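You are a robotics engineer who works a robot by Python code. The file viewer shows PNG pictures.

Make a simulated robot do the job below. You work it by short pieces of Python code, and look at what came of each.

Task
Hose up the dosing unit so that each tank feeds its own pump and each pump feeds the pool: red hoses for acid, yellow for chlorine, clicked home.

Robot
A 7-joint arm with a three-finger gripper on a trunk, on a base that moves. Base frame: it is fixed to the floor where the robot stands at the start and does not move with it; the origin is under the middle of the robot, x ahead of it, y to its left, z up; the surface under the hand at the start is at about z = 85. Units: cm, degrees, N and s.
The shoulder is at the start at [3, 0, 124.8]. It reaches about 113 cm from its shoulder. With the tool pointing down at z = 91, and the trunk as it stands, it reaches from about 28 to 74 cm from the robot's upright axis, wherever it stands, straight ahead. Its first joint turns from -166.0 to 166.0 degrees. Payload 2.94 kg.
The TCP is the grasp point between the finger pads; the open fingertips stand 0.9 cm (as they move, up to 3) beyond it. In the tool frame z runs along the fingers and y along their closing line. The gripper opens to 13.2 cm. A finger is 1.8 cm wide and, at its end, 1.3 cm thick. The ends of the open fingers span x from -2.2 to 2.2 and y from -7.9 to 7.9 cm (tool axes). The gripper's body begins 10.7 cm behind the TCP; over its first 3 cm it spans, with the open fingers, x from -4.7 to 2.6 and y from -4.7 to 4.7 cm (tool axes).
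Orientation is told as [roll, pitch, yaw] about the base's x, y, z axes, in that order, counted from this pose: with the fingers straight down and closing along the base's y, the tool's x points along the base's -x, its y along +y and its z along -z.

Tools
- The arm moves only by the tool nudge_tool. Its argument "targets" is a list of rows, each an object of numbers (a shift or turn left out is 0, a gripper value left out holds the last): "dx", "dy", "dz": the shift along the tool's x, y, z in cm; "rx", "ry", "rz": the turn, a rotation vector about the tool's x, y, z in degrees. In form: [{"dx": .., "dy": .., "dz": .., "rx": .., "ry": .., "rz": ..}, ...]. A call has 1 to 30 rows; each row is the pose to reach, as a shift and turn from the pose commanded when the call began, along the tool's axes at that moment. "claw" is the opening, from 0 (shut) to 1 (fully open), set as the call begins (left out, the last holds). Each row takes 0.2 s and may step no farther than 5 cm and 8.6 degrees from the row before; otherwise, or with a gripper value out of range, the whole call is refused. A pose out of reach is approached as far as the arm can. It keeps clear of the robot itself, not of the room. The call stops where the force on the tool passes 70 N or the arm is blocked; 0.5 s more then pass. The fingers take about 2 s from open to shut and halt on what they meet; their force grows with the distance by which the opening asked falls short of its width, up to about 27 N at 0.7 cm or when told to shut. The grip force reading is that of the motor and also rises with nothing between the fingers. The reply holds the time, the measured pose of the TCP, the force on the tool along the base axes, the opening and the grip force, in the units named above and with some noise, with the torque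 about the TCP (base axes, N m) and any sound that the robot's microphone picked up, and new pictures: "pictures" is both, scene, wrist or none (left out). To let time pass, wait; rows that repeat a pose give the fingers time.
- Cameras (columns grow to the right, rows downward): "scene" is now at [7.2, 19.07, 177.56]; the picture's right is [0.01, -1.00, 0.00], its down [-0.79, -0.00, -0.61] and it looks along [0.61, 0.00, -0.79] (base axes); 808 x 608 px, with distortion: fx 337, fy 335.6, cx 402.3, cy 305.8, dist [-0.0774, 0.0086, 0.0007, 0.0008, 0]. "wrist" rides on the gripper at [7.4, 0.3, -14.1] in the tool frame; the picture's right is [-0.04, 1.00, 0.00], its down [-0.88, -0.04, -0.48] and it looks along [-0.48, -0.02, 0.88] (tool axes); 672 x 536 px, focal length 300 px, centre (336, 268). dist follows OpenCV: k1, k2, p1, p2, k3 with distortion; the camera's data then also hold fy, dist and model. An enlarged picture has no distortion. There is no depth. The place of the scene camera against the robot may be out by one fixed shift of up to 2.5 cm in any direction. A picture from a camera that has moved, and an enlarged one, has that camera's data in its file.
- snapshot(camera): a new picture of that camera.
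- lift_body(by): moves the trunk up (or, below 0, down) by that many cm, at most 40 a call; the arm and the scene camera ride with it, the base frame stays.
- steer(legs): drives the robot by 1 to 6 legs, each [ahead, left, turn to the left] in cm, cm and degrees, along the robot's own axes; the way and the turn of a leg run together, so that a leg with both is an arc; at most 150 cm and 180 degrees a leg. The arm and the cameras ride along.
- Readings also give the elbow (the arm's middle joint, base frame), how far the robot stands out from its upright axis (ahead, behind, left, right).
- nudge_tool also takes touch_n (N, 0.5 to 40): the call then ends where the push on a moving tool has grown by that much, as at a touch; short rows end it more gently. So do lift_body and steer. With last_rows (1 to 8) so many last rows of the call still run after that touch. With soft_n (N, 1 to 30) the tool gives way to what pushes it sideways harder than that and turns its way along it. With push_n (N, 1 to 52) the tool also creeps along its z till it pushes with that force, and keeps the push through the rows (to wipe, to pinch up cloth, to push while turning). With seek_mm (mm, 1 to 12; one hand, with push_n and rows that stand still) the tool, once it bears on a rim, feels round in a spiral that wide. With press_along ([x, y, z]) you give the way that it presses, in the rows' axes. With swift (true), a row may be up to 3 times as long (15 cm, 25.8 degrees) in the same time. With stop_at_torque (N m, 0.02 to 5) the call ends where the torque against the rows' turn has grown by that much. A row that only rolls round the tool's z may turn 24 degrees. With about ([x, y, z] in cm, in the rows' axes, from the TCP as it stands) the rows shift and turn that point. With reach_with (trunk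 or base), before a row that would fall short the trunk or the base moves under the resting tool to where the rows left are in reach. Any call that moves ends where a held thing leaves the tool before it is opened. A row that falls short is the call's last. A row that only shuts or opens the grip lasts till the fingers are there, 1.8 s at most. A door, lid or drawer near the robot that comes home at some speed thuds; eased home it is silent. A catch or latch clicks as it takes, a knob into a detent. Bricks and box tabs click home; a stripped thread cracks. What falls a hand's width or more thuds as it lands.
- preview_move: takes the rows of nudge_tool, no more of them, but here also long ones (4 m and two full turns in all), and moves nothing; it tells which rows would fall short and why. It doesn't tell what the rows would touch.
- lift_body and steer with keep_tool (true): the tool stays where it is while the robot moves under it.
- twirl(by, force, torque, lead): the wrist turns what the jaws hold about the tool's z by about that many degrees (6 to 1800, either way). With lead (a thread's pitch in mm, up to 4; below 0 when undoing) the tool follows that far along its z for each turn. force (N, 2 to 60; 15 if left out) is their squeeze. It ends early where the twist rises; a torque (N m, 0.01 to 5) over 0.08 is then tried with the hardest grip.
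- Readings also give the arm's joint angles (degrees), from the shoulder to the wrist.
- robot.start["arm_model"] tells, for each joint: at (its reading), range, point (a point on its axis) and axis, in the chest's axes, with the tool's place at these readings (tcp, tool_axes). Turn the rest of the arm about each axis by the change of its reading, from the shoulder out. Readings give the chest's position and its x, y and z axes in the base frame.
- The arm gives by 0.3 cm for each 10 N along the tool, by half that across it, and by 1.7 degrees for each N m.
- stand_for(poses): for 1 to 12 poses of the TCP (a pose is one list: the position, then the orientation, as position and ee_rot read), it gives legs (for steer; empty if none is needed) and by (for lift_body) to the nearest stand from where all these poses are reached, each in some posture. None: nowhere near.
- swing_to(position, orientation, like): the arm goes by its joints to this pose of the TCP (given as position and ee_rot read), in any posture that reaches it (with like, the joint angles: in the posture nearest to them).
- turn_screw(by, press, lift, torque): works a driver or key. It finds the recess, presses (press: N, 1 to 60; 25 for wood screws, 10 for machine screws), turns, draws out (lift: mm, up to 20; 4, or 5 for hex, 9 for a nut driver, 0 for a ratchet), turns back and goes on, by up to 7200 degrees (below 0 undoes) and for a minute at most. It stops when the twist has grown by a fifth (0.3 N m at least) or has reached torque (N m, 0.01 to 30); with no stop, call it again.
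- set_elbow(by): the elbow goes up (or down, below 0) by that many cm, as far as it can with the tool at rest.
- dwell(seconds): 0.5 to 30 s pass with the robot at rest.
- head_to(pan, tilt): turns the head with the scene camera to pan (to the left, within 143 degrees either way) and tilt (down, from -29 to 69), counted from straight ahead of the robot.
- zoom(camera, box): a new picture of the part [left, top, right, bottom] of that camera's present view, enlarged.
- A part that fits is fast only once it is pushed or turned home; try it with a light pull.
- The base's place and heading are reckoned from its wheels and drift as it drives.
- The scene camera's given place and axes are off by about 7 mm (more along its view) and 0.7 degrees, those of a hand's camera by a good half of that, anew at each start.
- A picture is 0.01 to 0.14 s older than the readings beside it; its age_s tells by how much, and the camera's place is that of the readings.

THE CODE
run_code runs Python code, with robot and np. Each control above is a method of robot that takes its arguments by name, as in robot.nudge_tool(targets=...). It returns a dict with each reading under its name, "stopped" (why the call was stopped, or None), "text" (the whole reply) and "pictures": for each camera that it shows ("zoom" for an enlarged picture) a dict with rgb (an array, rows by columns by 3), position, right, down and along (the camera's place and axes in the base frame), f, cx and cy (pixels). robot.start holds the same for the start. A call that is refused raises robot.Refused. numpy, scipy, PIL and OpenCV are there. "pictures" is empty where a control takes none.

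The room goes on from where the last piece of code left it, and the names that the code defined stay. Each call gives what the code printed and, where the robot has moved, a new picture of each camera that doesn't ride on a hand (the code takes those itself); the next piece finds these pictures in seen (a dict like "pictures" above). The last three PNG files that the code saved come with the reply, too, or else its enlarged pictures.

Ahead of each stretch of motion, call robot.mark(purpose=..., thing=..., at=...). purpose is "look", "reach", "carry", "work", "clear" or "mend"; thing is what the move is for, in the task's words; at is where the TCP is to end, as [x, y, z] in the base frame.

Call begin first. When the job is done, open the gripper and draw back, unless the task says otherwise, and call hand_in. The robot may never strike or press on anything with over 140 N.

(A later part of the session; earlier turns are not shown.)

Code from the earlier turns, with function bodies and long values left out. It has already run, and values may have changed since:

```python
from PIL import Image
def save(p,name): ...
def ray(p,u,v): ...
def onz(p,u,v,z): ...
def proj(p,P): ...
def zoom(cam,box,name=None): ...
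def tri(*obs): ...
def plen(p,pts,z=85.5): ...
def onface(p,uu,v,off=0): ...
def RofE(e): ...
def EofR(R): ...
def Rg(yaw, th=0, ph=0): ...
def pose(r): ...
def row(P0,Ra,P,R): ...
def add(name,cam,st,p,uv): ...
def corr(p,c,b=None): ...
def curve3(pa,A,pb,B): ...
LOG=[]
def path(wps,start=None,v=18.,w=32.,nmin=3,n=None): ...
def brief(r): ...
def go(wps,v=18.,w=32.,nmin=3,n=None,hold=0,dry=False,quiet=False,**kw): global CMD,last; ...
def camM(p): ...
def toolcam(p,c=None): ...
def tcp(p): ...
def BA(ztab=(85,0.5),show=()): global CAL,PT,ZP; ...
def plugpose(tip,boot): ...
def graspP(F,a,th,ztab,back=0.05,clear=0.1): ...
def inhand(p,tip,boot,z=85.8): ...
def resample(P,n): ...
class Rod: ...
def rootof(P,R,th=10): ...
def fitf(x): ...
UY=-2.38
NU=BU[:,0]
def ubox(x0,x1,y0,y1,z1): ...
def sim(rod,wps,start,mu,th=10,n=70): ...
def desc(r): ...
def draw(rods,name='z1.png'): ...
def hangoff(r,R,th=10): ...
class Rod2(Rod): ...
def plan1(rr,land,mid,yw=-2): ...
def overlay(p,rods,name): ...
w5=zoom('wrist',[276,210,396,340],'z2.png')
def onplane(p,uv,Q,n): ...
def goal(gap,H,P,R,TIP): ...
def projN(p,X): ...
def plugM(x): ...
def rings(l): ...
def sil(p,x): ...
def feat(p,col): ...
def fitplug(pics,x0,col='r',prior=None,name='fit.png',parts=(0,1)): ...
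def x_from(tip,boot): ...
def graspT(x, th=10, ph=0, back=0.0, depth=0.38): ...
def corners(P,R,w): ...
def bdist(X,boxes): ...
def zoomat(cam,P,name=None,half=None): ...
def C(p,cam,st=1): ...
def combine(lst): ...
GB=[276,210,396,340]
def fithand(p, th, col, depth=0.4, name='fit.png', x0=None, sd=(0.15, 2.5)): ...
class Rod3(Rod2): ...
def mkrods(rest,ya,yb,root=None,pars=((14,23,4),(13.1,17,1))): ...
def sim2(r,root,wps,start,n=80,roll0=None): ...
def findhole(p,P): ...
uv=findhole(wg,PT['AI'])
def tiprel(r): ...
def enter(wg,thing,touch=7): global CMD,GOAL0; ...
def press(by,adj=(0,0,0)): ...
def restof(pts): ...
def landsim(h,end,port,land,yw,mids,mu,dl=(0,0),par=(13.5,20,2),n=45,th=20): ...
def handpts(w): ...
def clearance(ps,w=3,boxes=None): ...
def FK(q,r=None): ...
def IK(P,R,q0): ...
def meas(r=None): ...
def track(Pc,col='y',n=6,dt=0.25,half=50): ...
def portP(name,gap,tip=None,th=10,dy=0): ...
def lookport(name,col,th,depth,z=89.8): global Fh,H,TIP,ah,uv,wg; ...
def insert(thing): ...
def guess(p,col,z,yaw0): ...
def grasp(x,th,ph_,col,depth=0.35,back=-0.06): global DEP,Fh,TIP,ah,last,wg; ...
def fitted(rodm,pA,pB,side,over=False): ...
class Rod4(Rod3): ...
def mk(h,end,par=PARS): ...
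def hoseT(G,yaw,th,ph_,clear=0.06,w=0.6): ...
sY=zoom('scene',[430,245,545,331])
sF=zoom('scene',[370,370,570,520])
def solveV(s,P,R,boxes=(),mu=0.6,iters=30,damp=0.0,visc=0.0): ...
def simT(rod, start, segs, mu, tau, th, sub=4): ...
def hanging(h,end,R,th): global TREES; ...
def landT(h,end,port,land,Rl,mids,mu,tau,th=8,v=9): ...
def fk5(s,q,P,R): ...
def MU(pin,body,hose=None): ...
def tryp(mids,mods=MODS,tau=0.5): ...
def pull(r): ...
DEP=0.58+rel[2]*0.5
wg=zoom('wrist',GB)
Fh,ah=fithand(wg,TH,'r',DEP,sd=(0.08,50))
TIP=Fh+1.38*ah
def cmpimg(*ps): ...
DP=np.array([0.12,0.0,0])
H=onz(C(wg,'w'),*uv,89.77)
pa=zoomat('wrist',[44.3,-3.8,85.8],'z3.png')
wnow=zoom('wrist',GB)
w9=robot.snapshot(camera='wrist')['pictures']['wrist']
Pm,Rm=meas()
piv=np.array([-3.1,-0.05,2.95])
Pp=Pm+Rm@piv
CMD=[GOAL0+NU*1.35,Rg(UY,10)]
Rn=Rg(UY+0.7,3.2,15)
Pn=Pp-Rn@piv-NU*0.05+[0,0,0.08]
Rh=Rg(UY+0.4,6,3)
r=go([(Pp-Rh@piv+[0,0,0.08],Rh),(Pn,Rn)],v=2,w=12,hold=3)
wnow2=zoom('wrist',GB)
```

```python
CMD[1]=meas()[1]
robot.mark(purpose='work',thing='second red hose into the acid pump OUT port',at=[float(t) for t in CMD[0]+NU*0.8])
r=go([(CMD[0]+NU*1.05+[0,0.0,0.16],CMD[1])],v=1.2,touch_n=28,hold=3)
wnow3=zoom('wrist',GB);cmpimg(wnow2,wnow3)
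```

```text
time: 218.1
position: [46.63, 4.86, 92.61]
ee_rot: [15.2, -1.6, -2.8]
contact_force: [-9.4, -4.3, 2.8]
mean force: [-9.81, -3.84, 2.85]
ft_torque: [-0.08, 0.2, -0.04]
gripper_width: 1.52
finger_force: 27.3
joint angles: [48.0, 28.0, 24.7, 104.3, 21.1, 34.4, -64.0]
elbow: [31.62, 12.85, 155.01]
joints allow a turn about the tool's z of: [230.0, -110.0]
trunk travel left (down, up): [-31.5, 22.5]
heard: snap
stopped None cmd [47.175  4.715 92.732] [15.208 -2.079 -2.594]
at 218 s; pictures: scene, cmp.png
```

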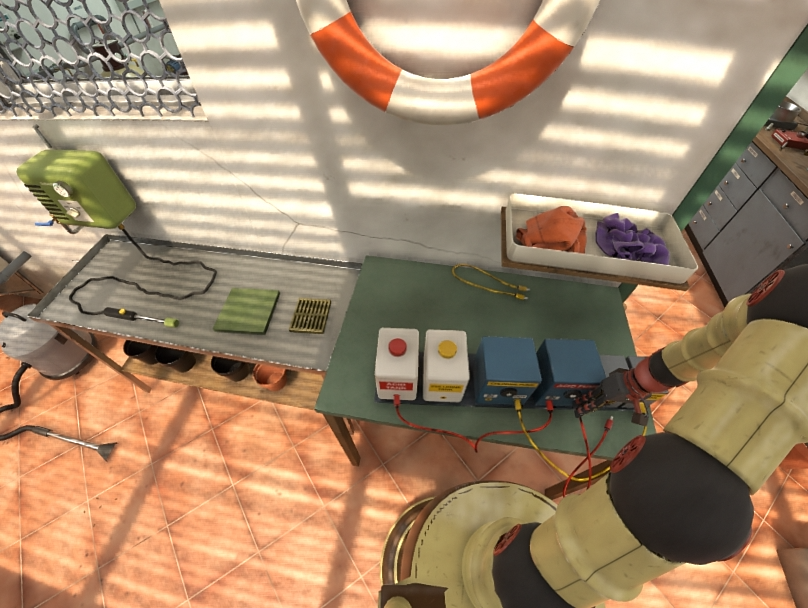

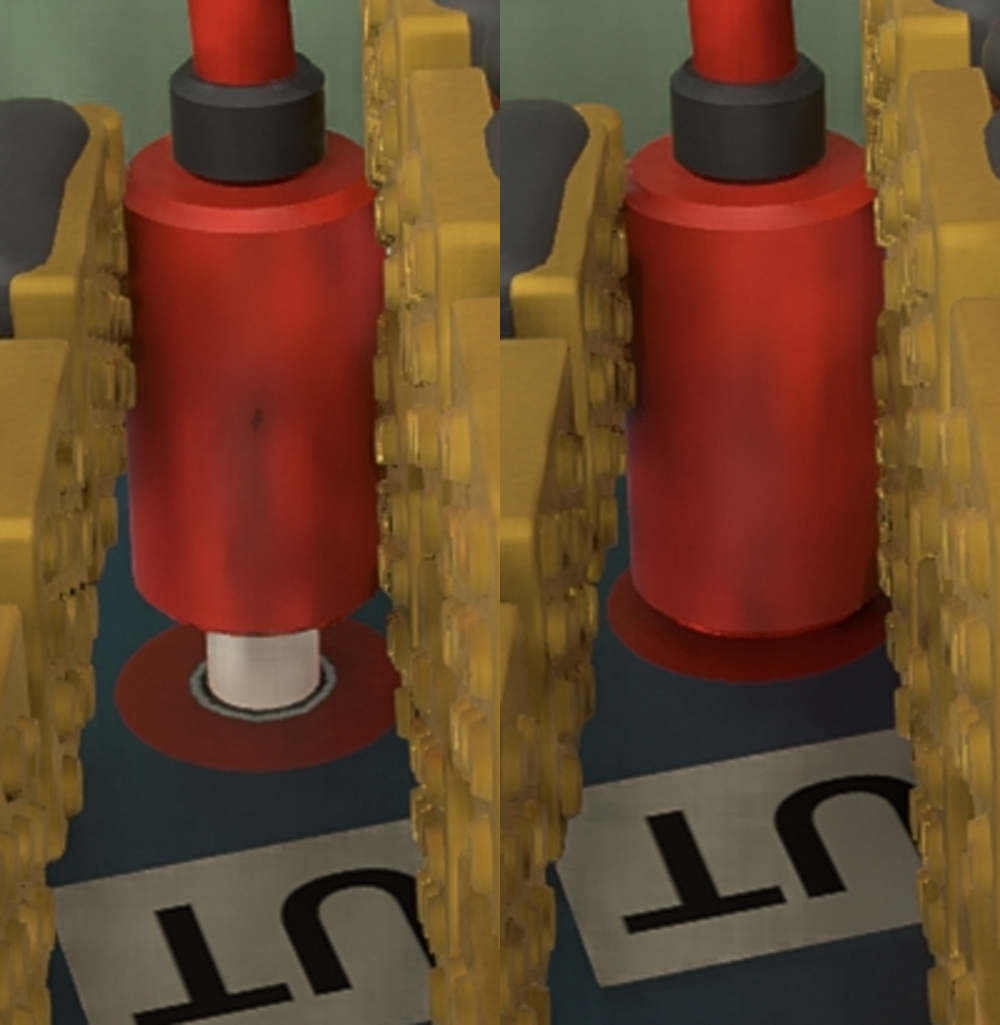

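```python
r=go([(CMD[0]-NU*0.62+[0,-0.1,-0.03],CMD[1])],v=2,hold=3,quiet=True);print(r['mean force'],r['position'],[l for l in r['text'].split('\n') if 'heard' in l])
wnow4=zoom('wrist',GB);cmpimg(wnow3,wnow4)
x0=x_from(onz(pa,272,424,85.8),onz(pa,347,62,85.8));print(x0)
pa=zoomat('wrist',x0[:3]-[1,0,0])
xB=fitplug([pa],x0,'r',prior={2:(85.8,0.03)})
```

```text
[8.26, 2.82, 0.55] [46.59, 4.82, 92.56] []
[ 44.88   -4.602  85.8   -31.188   0.   ]
plug [ 44.86   -4.953  85.8   -35.121   2.735] rms 0.34 90
at 220 s; pictures: scene, cmp.png, fit.png
```

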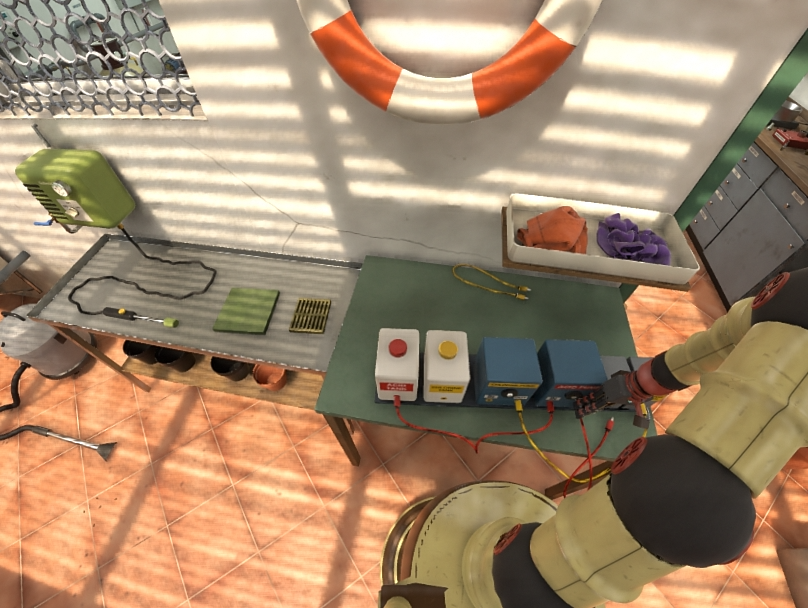

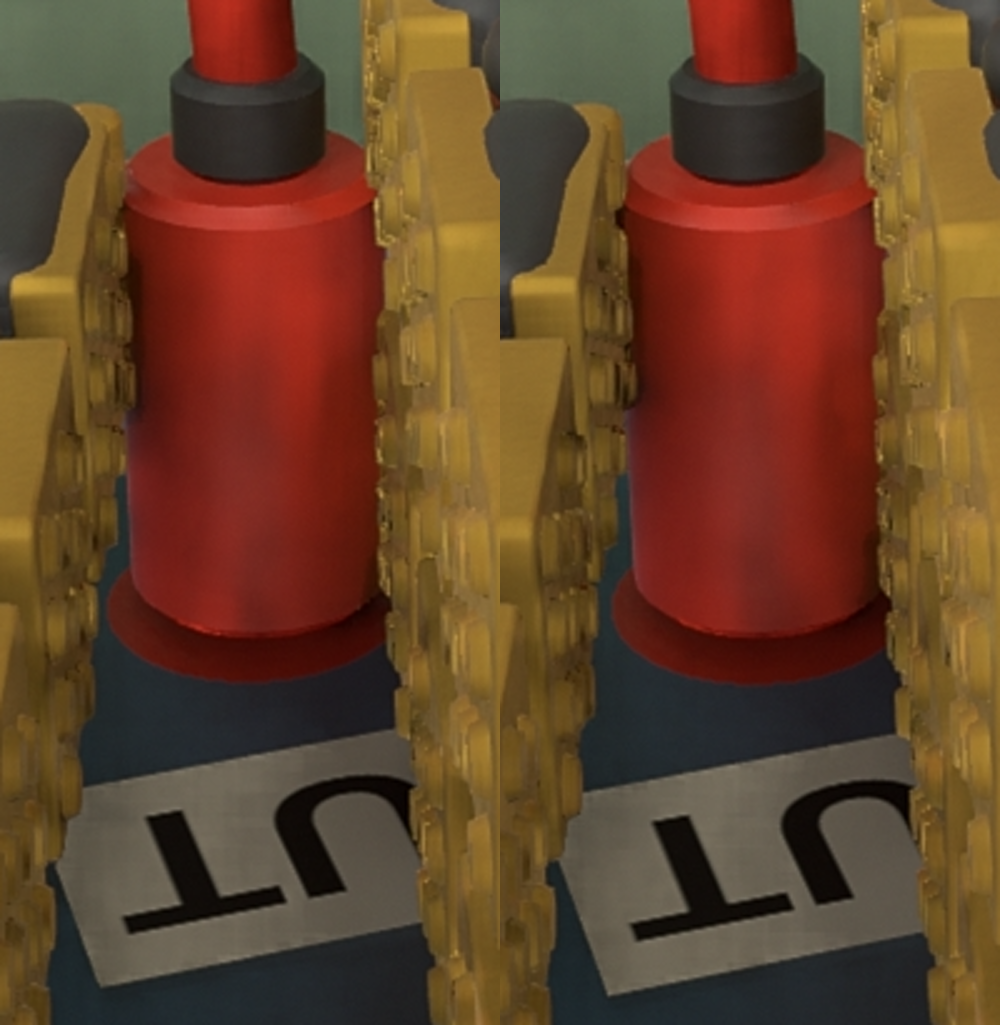

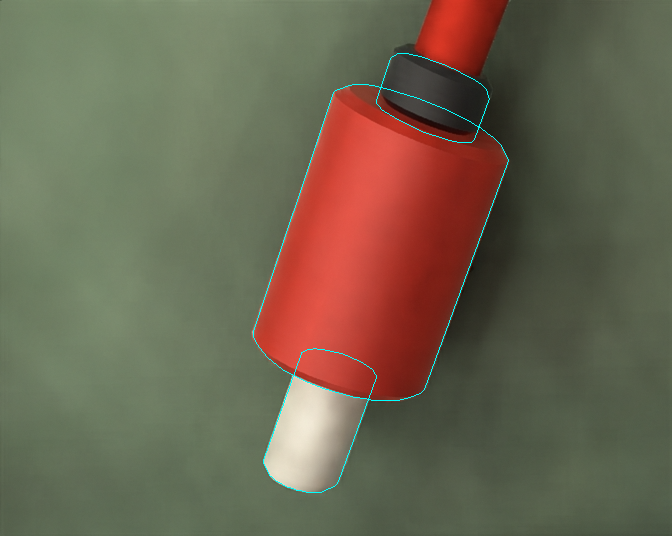

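```python
TH=6;xB[4]=0;Pg,R=graspT(xB,TH,0,depth=0.5)
robot.mark(purpose='clear',thing='second red hose at the acid pump',at=[float(t) for t in CMD[0]+[-1,-0.6,2.6]])
r=robot.nudge_tool(targets=[{}],claw=0.21);last=r;CMD=list(meas())
wps=[(CMD[0]+[-1.0,-0.6,2.6],Rg(-4,3,13)),(Pg-R[:,2]*7+[1.5,3,0],Rg(-24,5,4)),(Pg-R[:,2]*3.2,R)]
ps=go(wps,v=10,dry=True);cl=clearance(ps[2:],2.8);print(cl);assert cl[0][0]>0.3
robot.mark(purpose='reach',thing='second red hose, second plug',at=[float(t) for t in Pg])
r=go(wps,v=10);save(r['w'],'w.png')
pd=zoomat('wrist',[48,8,89.8],'z1.png',half=80)
pa=zoomat('wrist',xB[:3]-[1,-0.6,0])
xB=fitplug([pa],xB,'r',prior={2:(85.8,0.03)})
```

```text
10 every row is in reach
((np.float64(0.87), 0, array([-1.3 ,  2.45,  0.3 ,  1.1 ])), np.float64(0.9))
time: 224.0
position: [42.12, -3.4, 91.58]
ee_rot: [-0.1, -5.9, -35.3]
contact_force: [-1.0, 0.6, -0.1]
ft_torque: [0.01, -0.01, 0.01]
gripper_width: 2.78
finger_force: 0.0
joint angles: [52.8, 25.5, 25.2, 110.3, 6.9, 13.2, -23.9]
elbow: [29.28, 12.19, 156.18]
joints allow a turn about the tool's z of: [190.0, -150.0]
trunk travel left (down, up): [-31.5, 22.5]
stopped None cmd [42.54  -3.322 91.467] [ -0.     -6.    -35.121]
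plug [ 44.924  -4.974  85.802 -34.764   3.954] rms 0.42 89
at 224 s; pictures: scene, w.png, z1.png, fit.png
```

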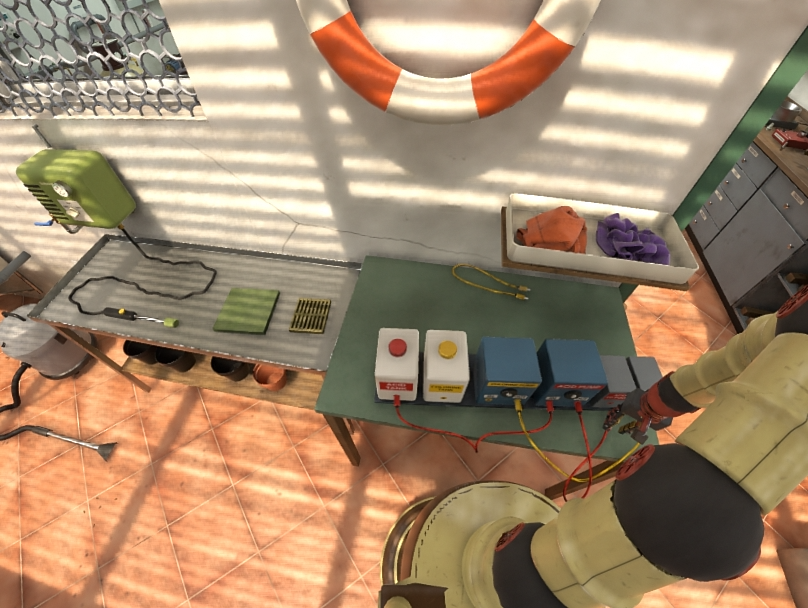

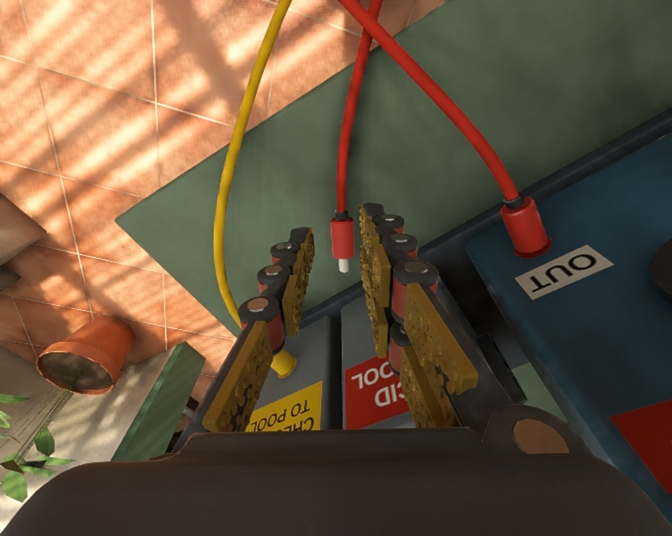

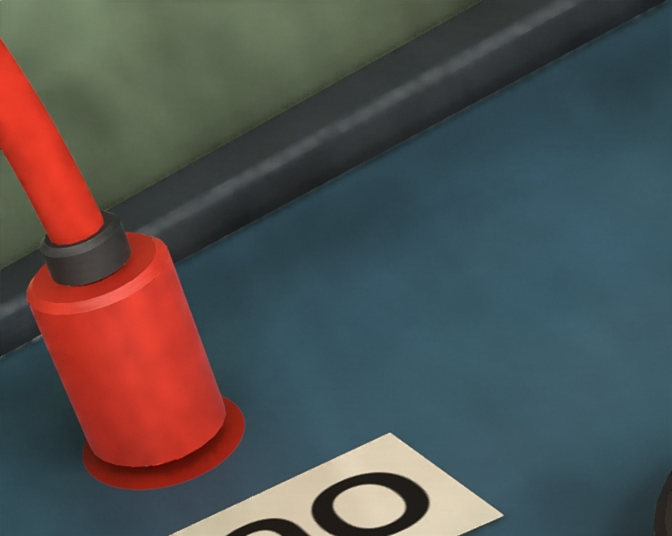

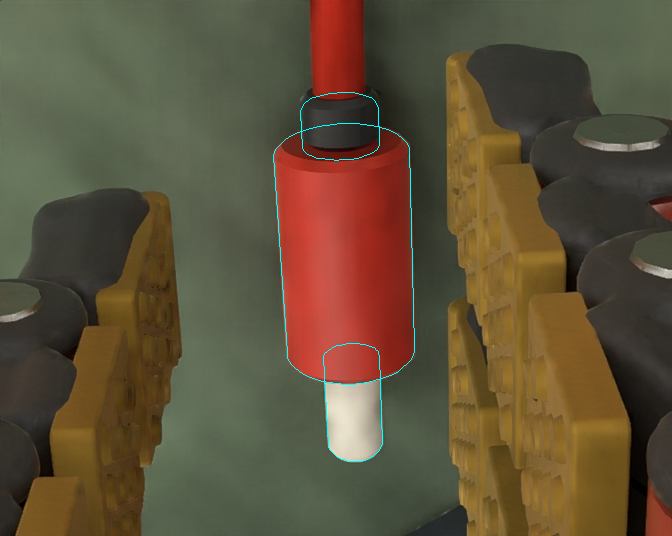

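```python
xB=fitplug([pa],xB,'r',prior={2:(86.0,0.03)})
def grasp(x,th,ph_,col,depth=0.35,back=-0.08):
    global last,Fh,ah,TIP,wg,DEP
    Pg,R=graspT(x,th,ph_,back=back,depth=depth);P,Rn=meas();Pc_=tcp(robot.snapshot(camera='wrist')['pictures']['wrist'])[0]
    off=CMD[0]-Pc_;off[2]=(CMD[0]-P)[2];print('off',off);CMD[0]=CMD[0]-off
    cl=clearance([(Pg,R)],last['gripper_width']);print(cl);assert cl[0][0]>0.4
    r=go([(Pg-R[:,2]*1.6,R),(Pg,R)],v=3,touch_n=4,quiet=True);rel=R.T@(meas()[0]-Pg);print(r['stopped'],r['contact_force'],'rel',rel)
    zoom('wrist',GB,'z1.png');DEP=depth+rel[2]*0.6
    assert rel[2]>-0.2,'too high'
    r=robot.nudge_tool(targets=[{}],claw=0.0);last=r;print(r['gripper_width'],r['finger_force'],r['mean force'],r['joint angles'])
    wg=zoom('wrist',GB);Fh,ah=fithand(wg,th,col,DEP,sd=(0.08,20));TIP=Fh+1.38*ah;print(Fh,ah)
grasp(xB,TH,0,'r',0.4);cmpimg(w5,wg)
```

```text
plug [ 44.822  -4.902  86.    -34.792   2.814] rms 0.21 89
off [ 0.357  0.129 -0.142]
((np.float64(1.87), 0, array([1.3 , 2.44, 0.3 , 1.1 ])), np.float64(0.16))
None [0.9, 0.4, -0.4] rel [0.092 0.015 0.02 ]
1.58 27.0 [-0.06, 0.0, 0.08] [52.8, 25.9, 31.2, 107.1, 18.9, 7.6, -36.3]
plug [ 2.418 -0.016 -2.582  0.048  0.842] rms 0.75 108
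nominal front 2.5
[-2.134 -0.016  2.821] [-0.996  0.001  0.09 ]
at 227 s; pictures: scene, z1.png, fit.png, cmp.png
```

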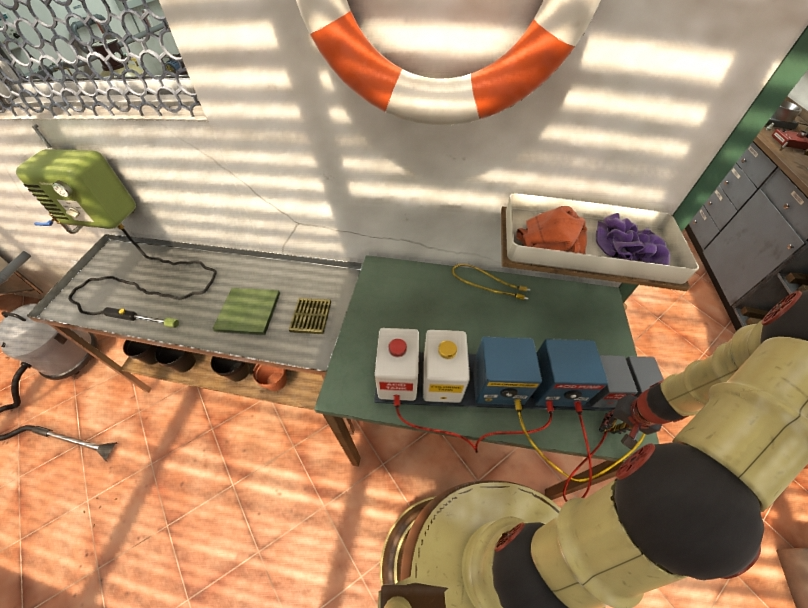

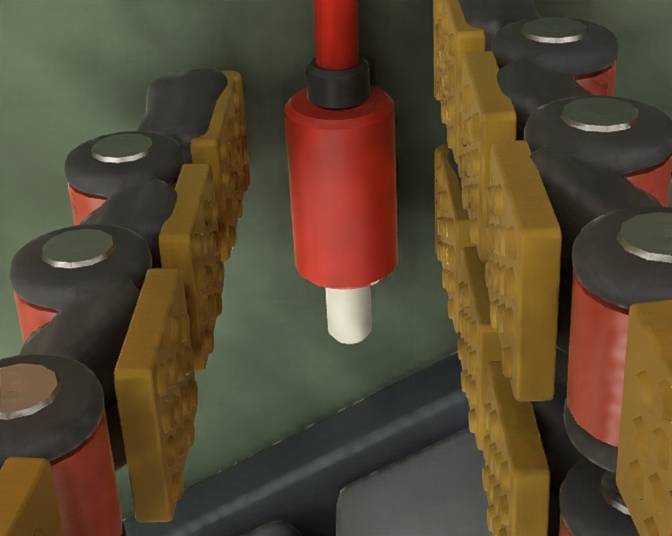

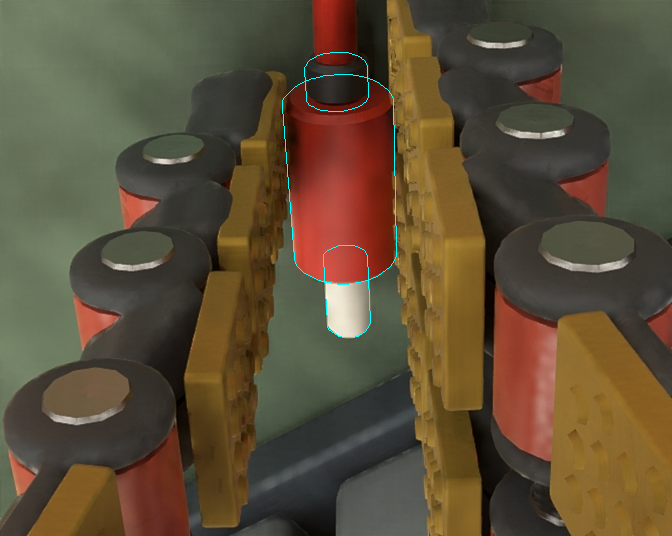

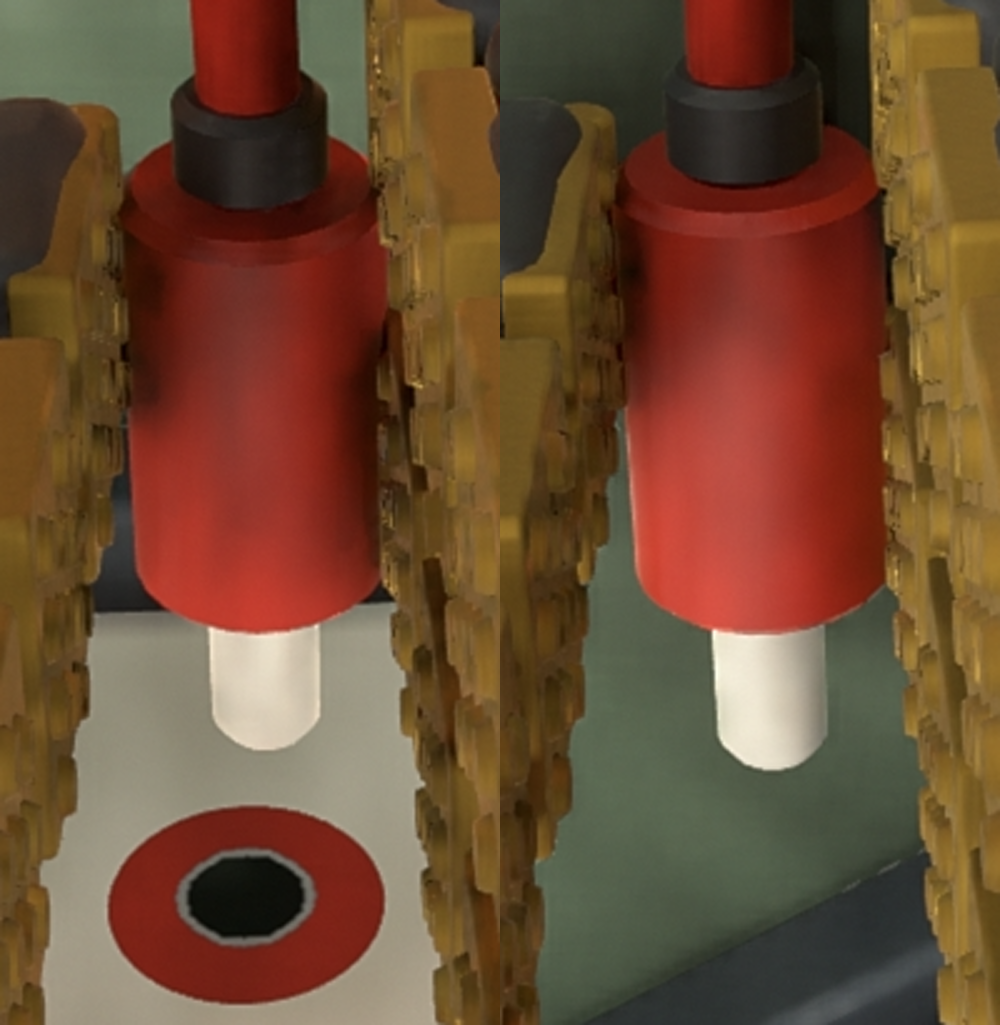

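```python
TH=4.2;Fh,ah=fithand(wg,TH,'r',DEP,sd=(0.08,1));TIP=Fh+1.38*ah
Pe,Re=portP('AP',1.2,TIP,TH,0)
robot.mark(purpose='carry',thing='second red hose to the acid-to-pool port',at=[float(t) for t in Pe])
wps=[(CMD[0]+[0.2,0,2],Rg(-26,7)),(Pe,Re)];go(wps,v=6,w=25,dry=True)
r=go(wps,v=6,w=25,quiet=True);print(r['stopped'],r['position'],r['ee_rot'],r['gripper_width'],r['joint angles']);save(r['w'],'w.png')
wprev=wg;lookport('AP','r',TH,DEP);cmpimg(wprev,wg)
```

```text
plug [ 2.299 -0.014 -2.597  0.092 -0.086] rms 0.81 108
nominal front 2.41
9 every row is in reach
None [43.76, -3.91, 92.45] [-0.2, -3.8, -2.5] 1.58 [52.4, 25.2, 27.0, 104.8, 8.0, 20.3, -57.2]
plug [ 2.355 -0.019 -2.655 -0.095 -0.494] rms 0.9 108
nominal front 2.41
hole px [353.803 393.566] pred [342.438 391.101] size [0.78 0.48]
H [48.691 -4.026 89.8  ] map [48.64  -4.211 89.778] tip [47.457 -4.016 89.651] axis [ 1.    -0.004 -0.016]
at 229 s; pictures: scene, w.png, fit.png, cmp.png
```

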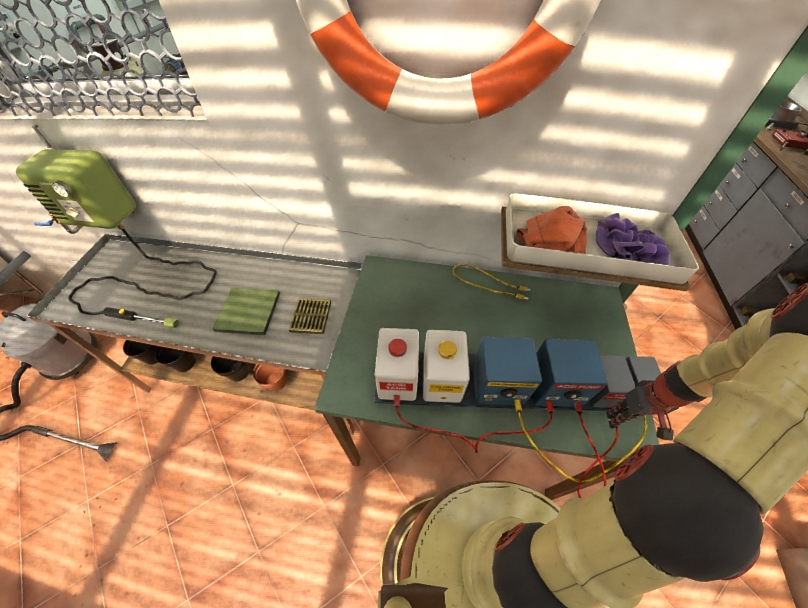

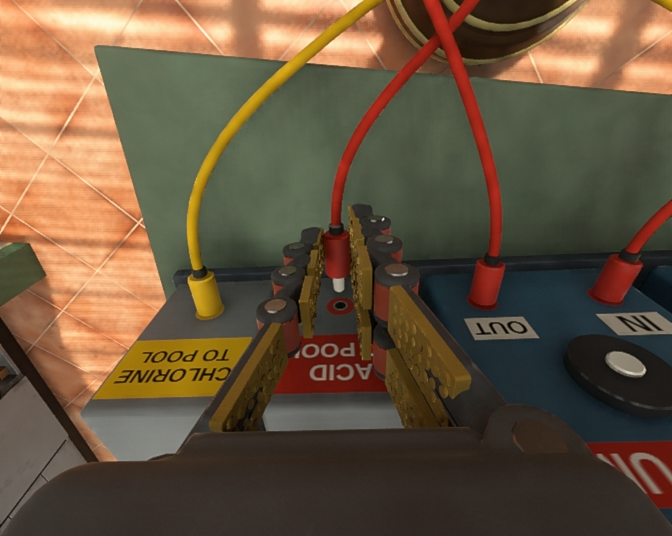

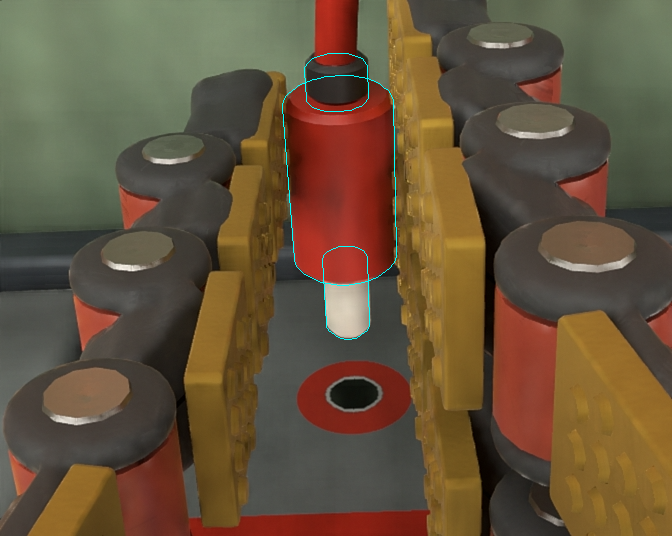

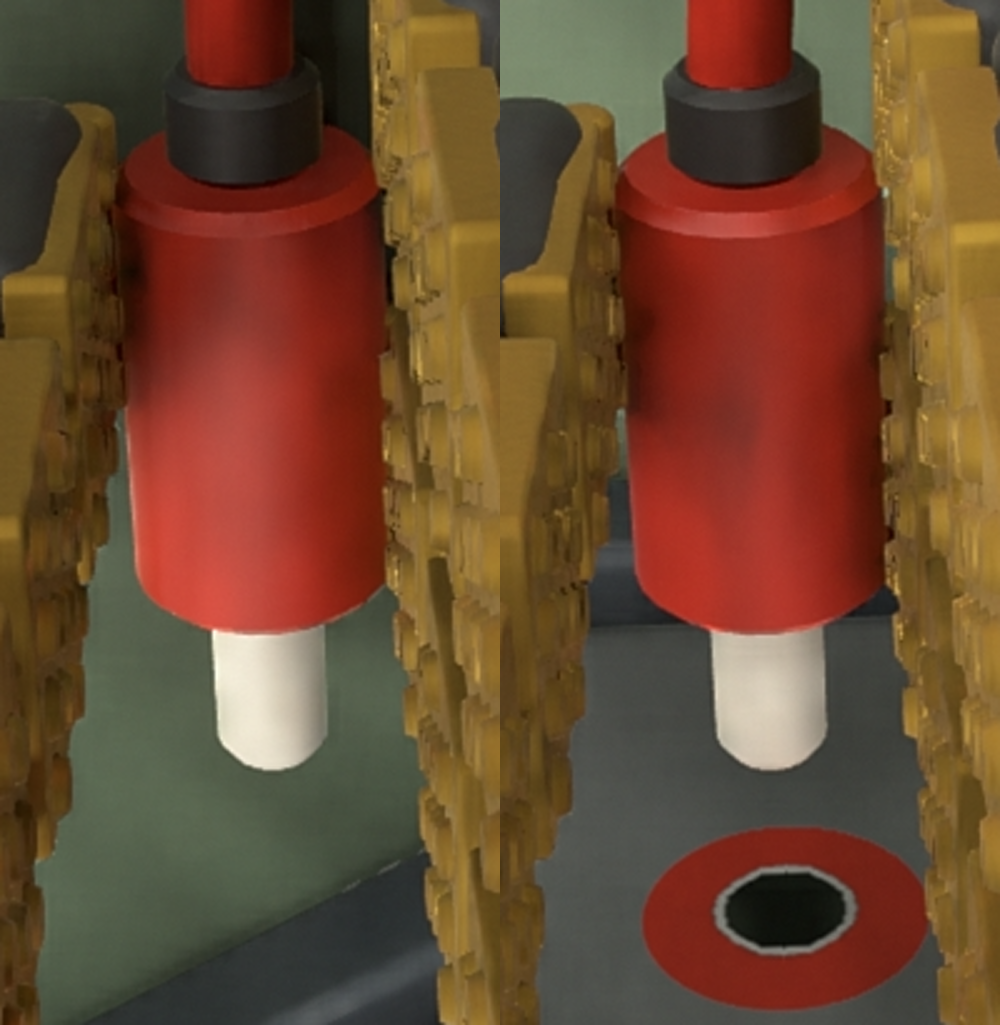

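```python
def insert(thing):
    global CMD,GOAL0
    P,R=tcp(wg);GOAL0=CMD[0]+(H-(P+R@TIP));Rc_=CMD[1];Z=np.array([0,0,1.])
    robot.mark(purpose='work',thing=thing,at=[float(x) for x in GOAL0+NU*1.3])
    r=go([(GOAL0-NU*0.6,Rc_),(GOAL0+NU*0.7,Rc_),(GOAL0+NU*1.7+Z*0.12,Rc_)],v=1.6,touch_n=13,hold=2,quiet=True)
    snap='snap' in r['text'];print(r['stopped'],r['contact_force'],r['ft_torque'],snap);d=tiprel(r);wn=zoom('wrist',GB,'z1.png')
    if r['stopped']: CMD=list(meas(r));CMD[0]=CMD[0]-NU*min(0,r['contact_force'][0])*0.02
    if d[0]<0.45: print('NOT IN');return r
    if r['stopped']:
        by=float(np.clip(1.75-d[0],0.4,0.85));r=press(by,Z*0.16*by);snap=snap or 'snap' in r['text'];wn=zoom('wrist',GB,'z1.png')
    print('snap',snap)
    if snap:
        f=np.array(r.get('mean force') or r['contact_force']);by=-(f@NU)*0.04+0.18
        r=go([(CMD[0]-NU*by-Z*0.13*by,CMD[1])],v=2,hold=3,quiet=True);print('pull',r.get('mean force'),[l for l in r['text'].split('\n') if 'heard' in l],r['joint angles']);tiprel(r);wn=zoom('wrist',GB,'z2.png')
    cmpimg(wg,wn);return r
r=insert('second red hose into the acid-to-pool port')
```

```text
stopped in row 11: the force on the tool changed by as much as was asked; the commanded pose now lies on the row's line, as far along as the tool got [3.2, -0.6, 0.7] [0.03, -0.12, 0.01] True
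tip rel hole [ 1.17 -0.1  -0.02]
press None [-9.2, -2.99, 1.0] [-0.06, 0.17, -0.11] []
tip rel hole [ 1.3  -0.13 -0.01]
snap True
pull [5.41, 0.45, -1.71] [] [50.5, 26.3, 26.3, 102.8, 8.2, 21.7, -55.3]
tip rel hole [ 1.33 -0.14 -0.03]
at 235 s; pictures: scene, z1.png, z2.png, cmp.png
```

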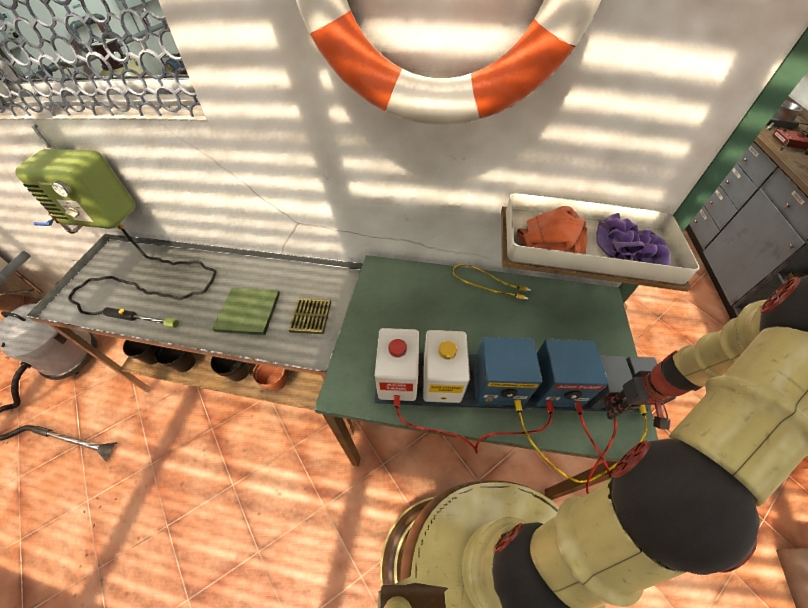

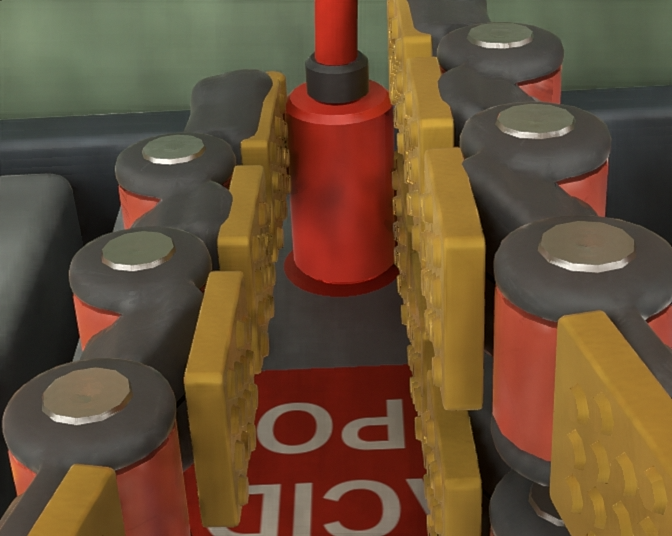

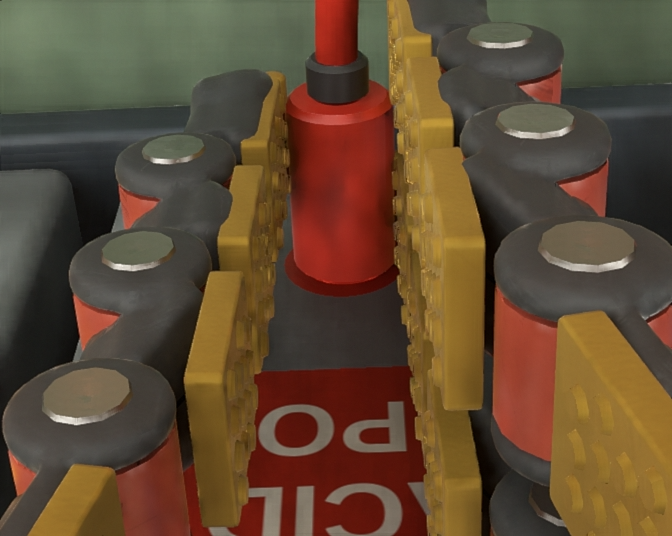

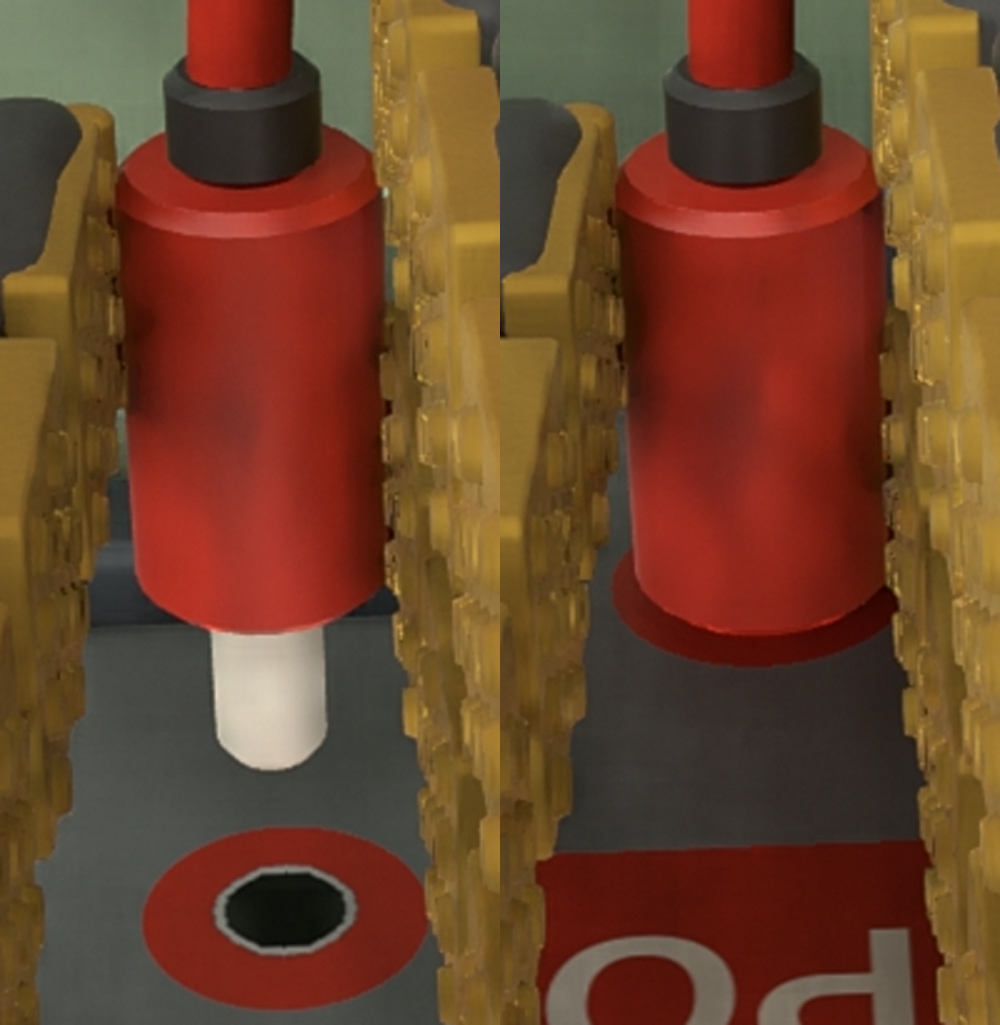

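```python
ims=[]
for k in ('CP','AO','AI'):
    q=zoomat('wrist',PT[k]+DP-NU*1.0);ims.append(q['rgb'][:,130:560])
Image.fromarray(np.hstack(ims)).save('z1.png')
save(sF,'z2.png');save(sY,'z3.png')
```

```text
at 235 s; pictures: z1.png, z2.png, z3.png
```

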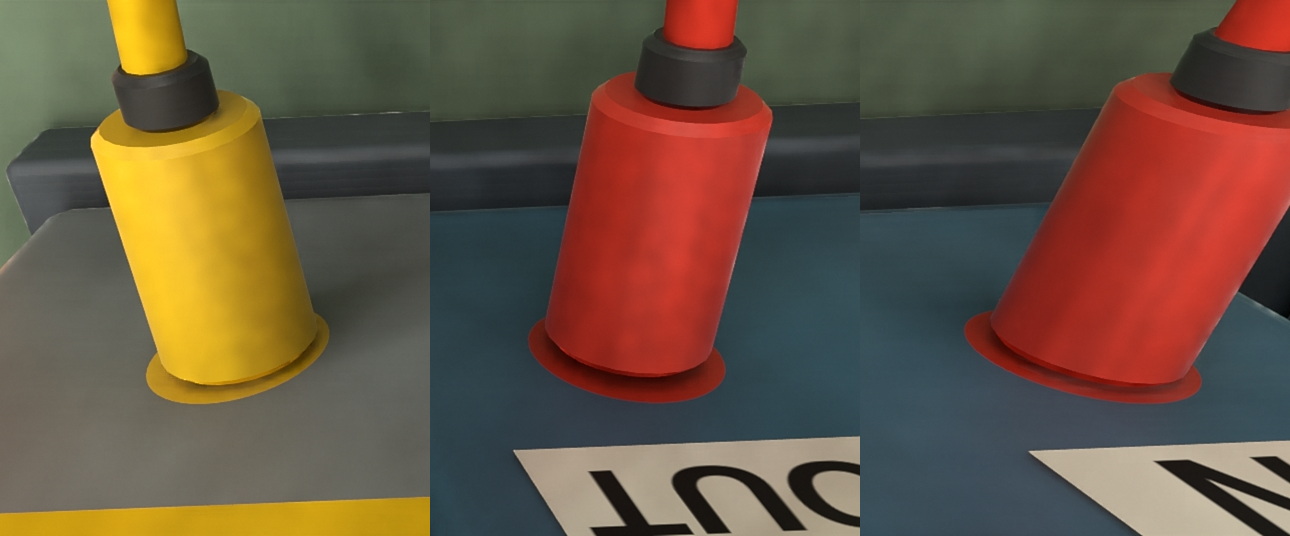

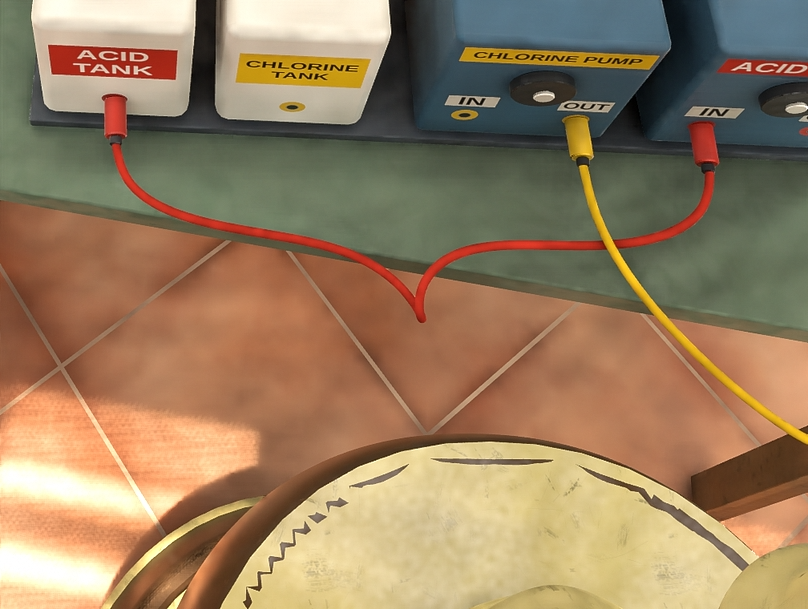

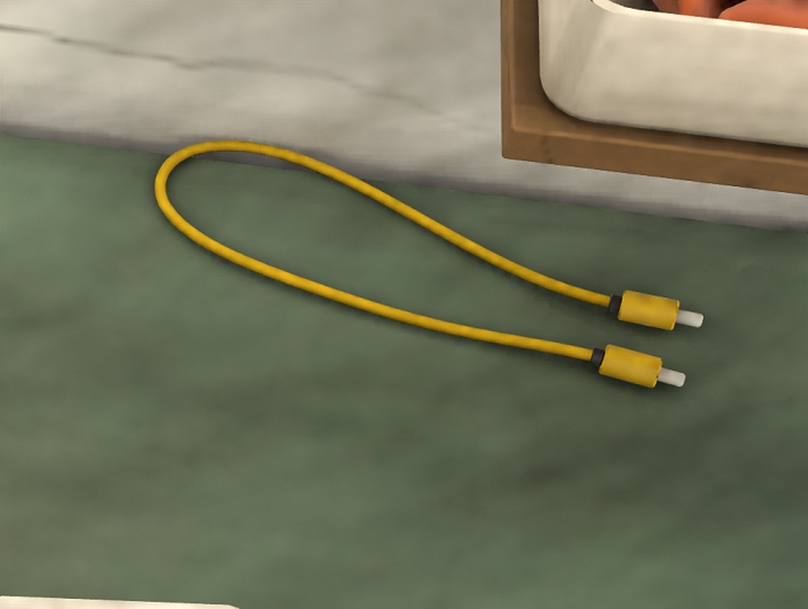

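```python
cam=[l[1] for l in LOG if np.linalg.norm(l[0][0]-[44.41,22.65,92.46])<0.02][0];qw=C(cam,'w');qs=C(sF,'s')
tw=[(200,268),(203,235),(225,207),(270,187),(330,175),(400,168),(470,158),(530,143),(570,120),(600,88),(608,60),(595,44),(572,55),(562,80),(575,105),(610,126),(660,137)]
ts=[(710,172),(703,210),(675,233),(620,244),(560,245),(490,246),(450,258),(428,280),(421,300),(421,320),(416,303),(405,288),(380,268),(330,248),(270,235),(200,220),(150,200),(125,175),(116,145)]
def curve3(pa,A,pb,B,zs=np.arange(80,95,0.05)):
    B=np.array(B,float);t=np.linspace(0,len(B)-1,800);Bi=np.c_[np.interp(t,range(len(B)),B[:,0]),np.interp(t,range(len(B)),B[:,1])];o=[]
    for a in A:
        d=np.array([np.linalg.norm(Bi-proj(pb,onz(pa,*a,z)),axis=1).min() for z in zs]);js=[j for j in range(1,len(zs)-1) if d[j]<=d[j-1] and d[j]<=d[j+1] and d[j]<6]
        print(a,[(onz(pa,*a,zs[j]).round(1).tolist(),round(float(d[j]),1)) for j in js][:3])
curve3(qw,tw,qs,ts)
print([onz(qs,*p,88.3).round(1).tolist() for p in ts])
qy=C(sY,'s');Y1now=np.array([onz(qy,*p,85.4) for p in [(592,356),(540,346),(480,335),(420,320),(360,302),(300,283),(240,260),(195,235),(167,207),(161,182),(175,160),(205,148),(245,147),(300,160),(360,186),(420,220),(480,253),(545,283),(610,303)]])
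QY,L=resample(Y1now,54);print(L,QY[8:30].round(1).tolist())
```

```text
(200, 268) [([45.9, 13.7, 89.8], 0.1), ([45.8, 13.8, 90.0], 0.1), ([45.7, 13.9, 90.2], 0.2)]
(203, 235) [([49.0, 9.3, 80.2], 2.7), ([48.9, 9.4, 80.5], 2.6), ([48.7, 9.6, 80.8], 2.5)]
(225, 207) [([42.4, 16.2, 88.8], 0.1)]
(270, 187) [([41.9, 18.8, 87.6], 0.6), ([41.7, 18.9, 87.9], 0.3)]
(330, 175) [([41.9, 22.5, 86.5], 1.2), ([41.8, 22.5, 86.8], 0.8), ([41.7, 22.5, 87.1], 0.4)]
(400, 168) [([42.0, 26.9, 86.2], 2.7), ([41.8, 26.8, 86.7], 2.1), ([41.7, 26.8, 86.9], 1.8)]
(470, 158) [([40.9, 30.2, 88.5], 0.2)]
(530, 143) [([40.0, 32.5, 89.7], 0.2), ([40.0, 32.5, 89.8], 0.3)]
(570, 120) [([40.2, 36.9, 85.6], 0.3), ([39.0, 33.8, 90.1], 0.2)]
(600, 88) [([38.1, 35.8, 88.5], 0.3), ([37.9, 34.8, 89.8], 0.3)]
(608, 60) [([37.0, 35.3, 88.9], 0.3), ([36.9, 35.1, 89.2], 0.3)]
(595, 44) [([36.4, 35.0, 88.2], 0.2)]
(572, 55) [([36.8, 34.8, 87.1], 0.0), ([36.8, 34.8, 87.2], 0.3)]
(562, 80) [([37.9, 35.0, 86.7], 0.1), ([37.8, 34.6, 87.3], 0.3)]
(575, 105) [([39.2, 36.1, 86.7], 0.3), ([38.6, 34.4, 89.2], 0.1)]
(610, 126) [([40.4, 38.3, 86.9], 0.2), ([40.4, 38.3, 87.0], 0.6), ([38.8, 33.9, 92.3], 0.4)]
(660, 137) [([41.2, 41.1, 87.3], 1.5), ([41.1, 40.8, 87.5], 0.9), ([41.0, 40.7, 87.6], 0.7)]
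[[46.5, 13.0, 88.3], [43.8, 14.2, 88.3], [42.1, 16.6, 88.3], [41.4, 20.6, 88.3], [41.2, 24.7, 88.3], [41.1, 29.6, 88.3], [40.3, 32.5, 88.3], [38.8, 34.2, 88.3], [37.5, 34.9, 88.3], [36.2, 35.0, 88.3], [37.3, 35.2, 88.3], [38.3, 35.9, 88.3], [39.6, 37.4, 88.3], [40.9, 40.7, 88.3], [41.7, 44.9, 88.3], [42.7, 49.7, 88.3], [44.0, 53.2, 88.3], [45.8, 55.0, 88.3], [48.0, 55.7, 88.3]]
53.85675351461986 [[93.1, 21.9, 85.4], [93.4, 22.8, 85.4], [93.8, 23.7, 85.4], [94.2, 24.7, 85.4], [94.6, 25.6, 85.4], [94.9, 26.5, 85.4], [95.3, 27.4, 85.4], [95.7, 28.3, 85.4], [96.1, 29.2, 85.4], [96.6, 30.1, 85.4], [97.1, 31.0, 85.4], [97.6, 31.9, 85.4], [98.1, 32.7, 85.4], [98.8, 33.5, 85.4], [99.5, 34.2, 85.4], [100.2, 34.8, 85.4], [101.1, 35.3, 85.4], [102.1, 35.6, 85.4], [103.1, 35.6, 85.4], [104.0, 35.3, 85.4], [104.8, 34.7, 85.4], [105.4, 33.9, 85.4]]
at 235 s; pictures: none, as the robot has not moved
```

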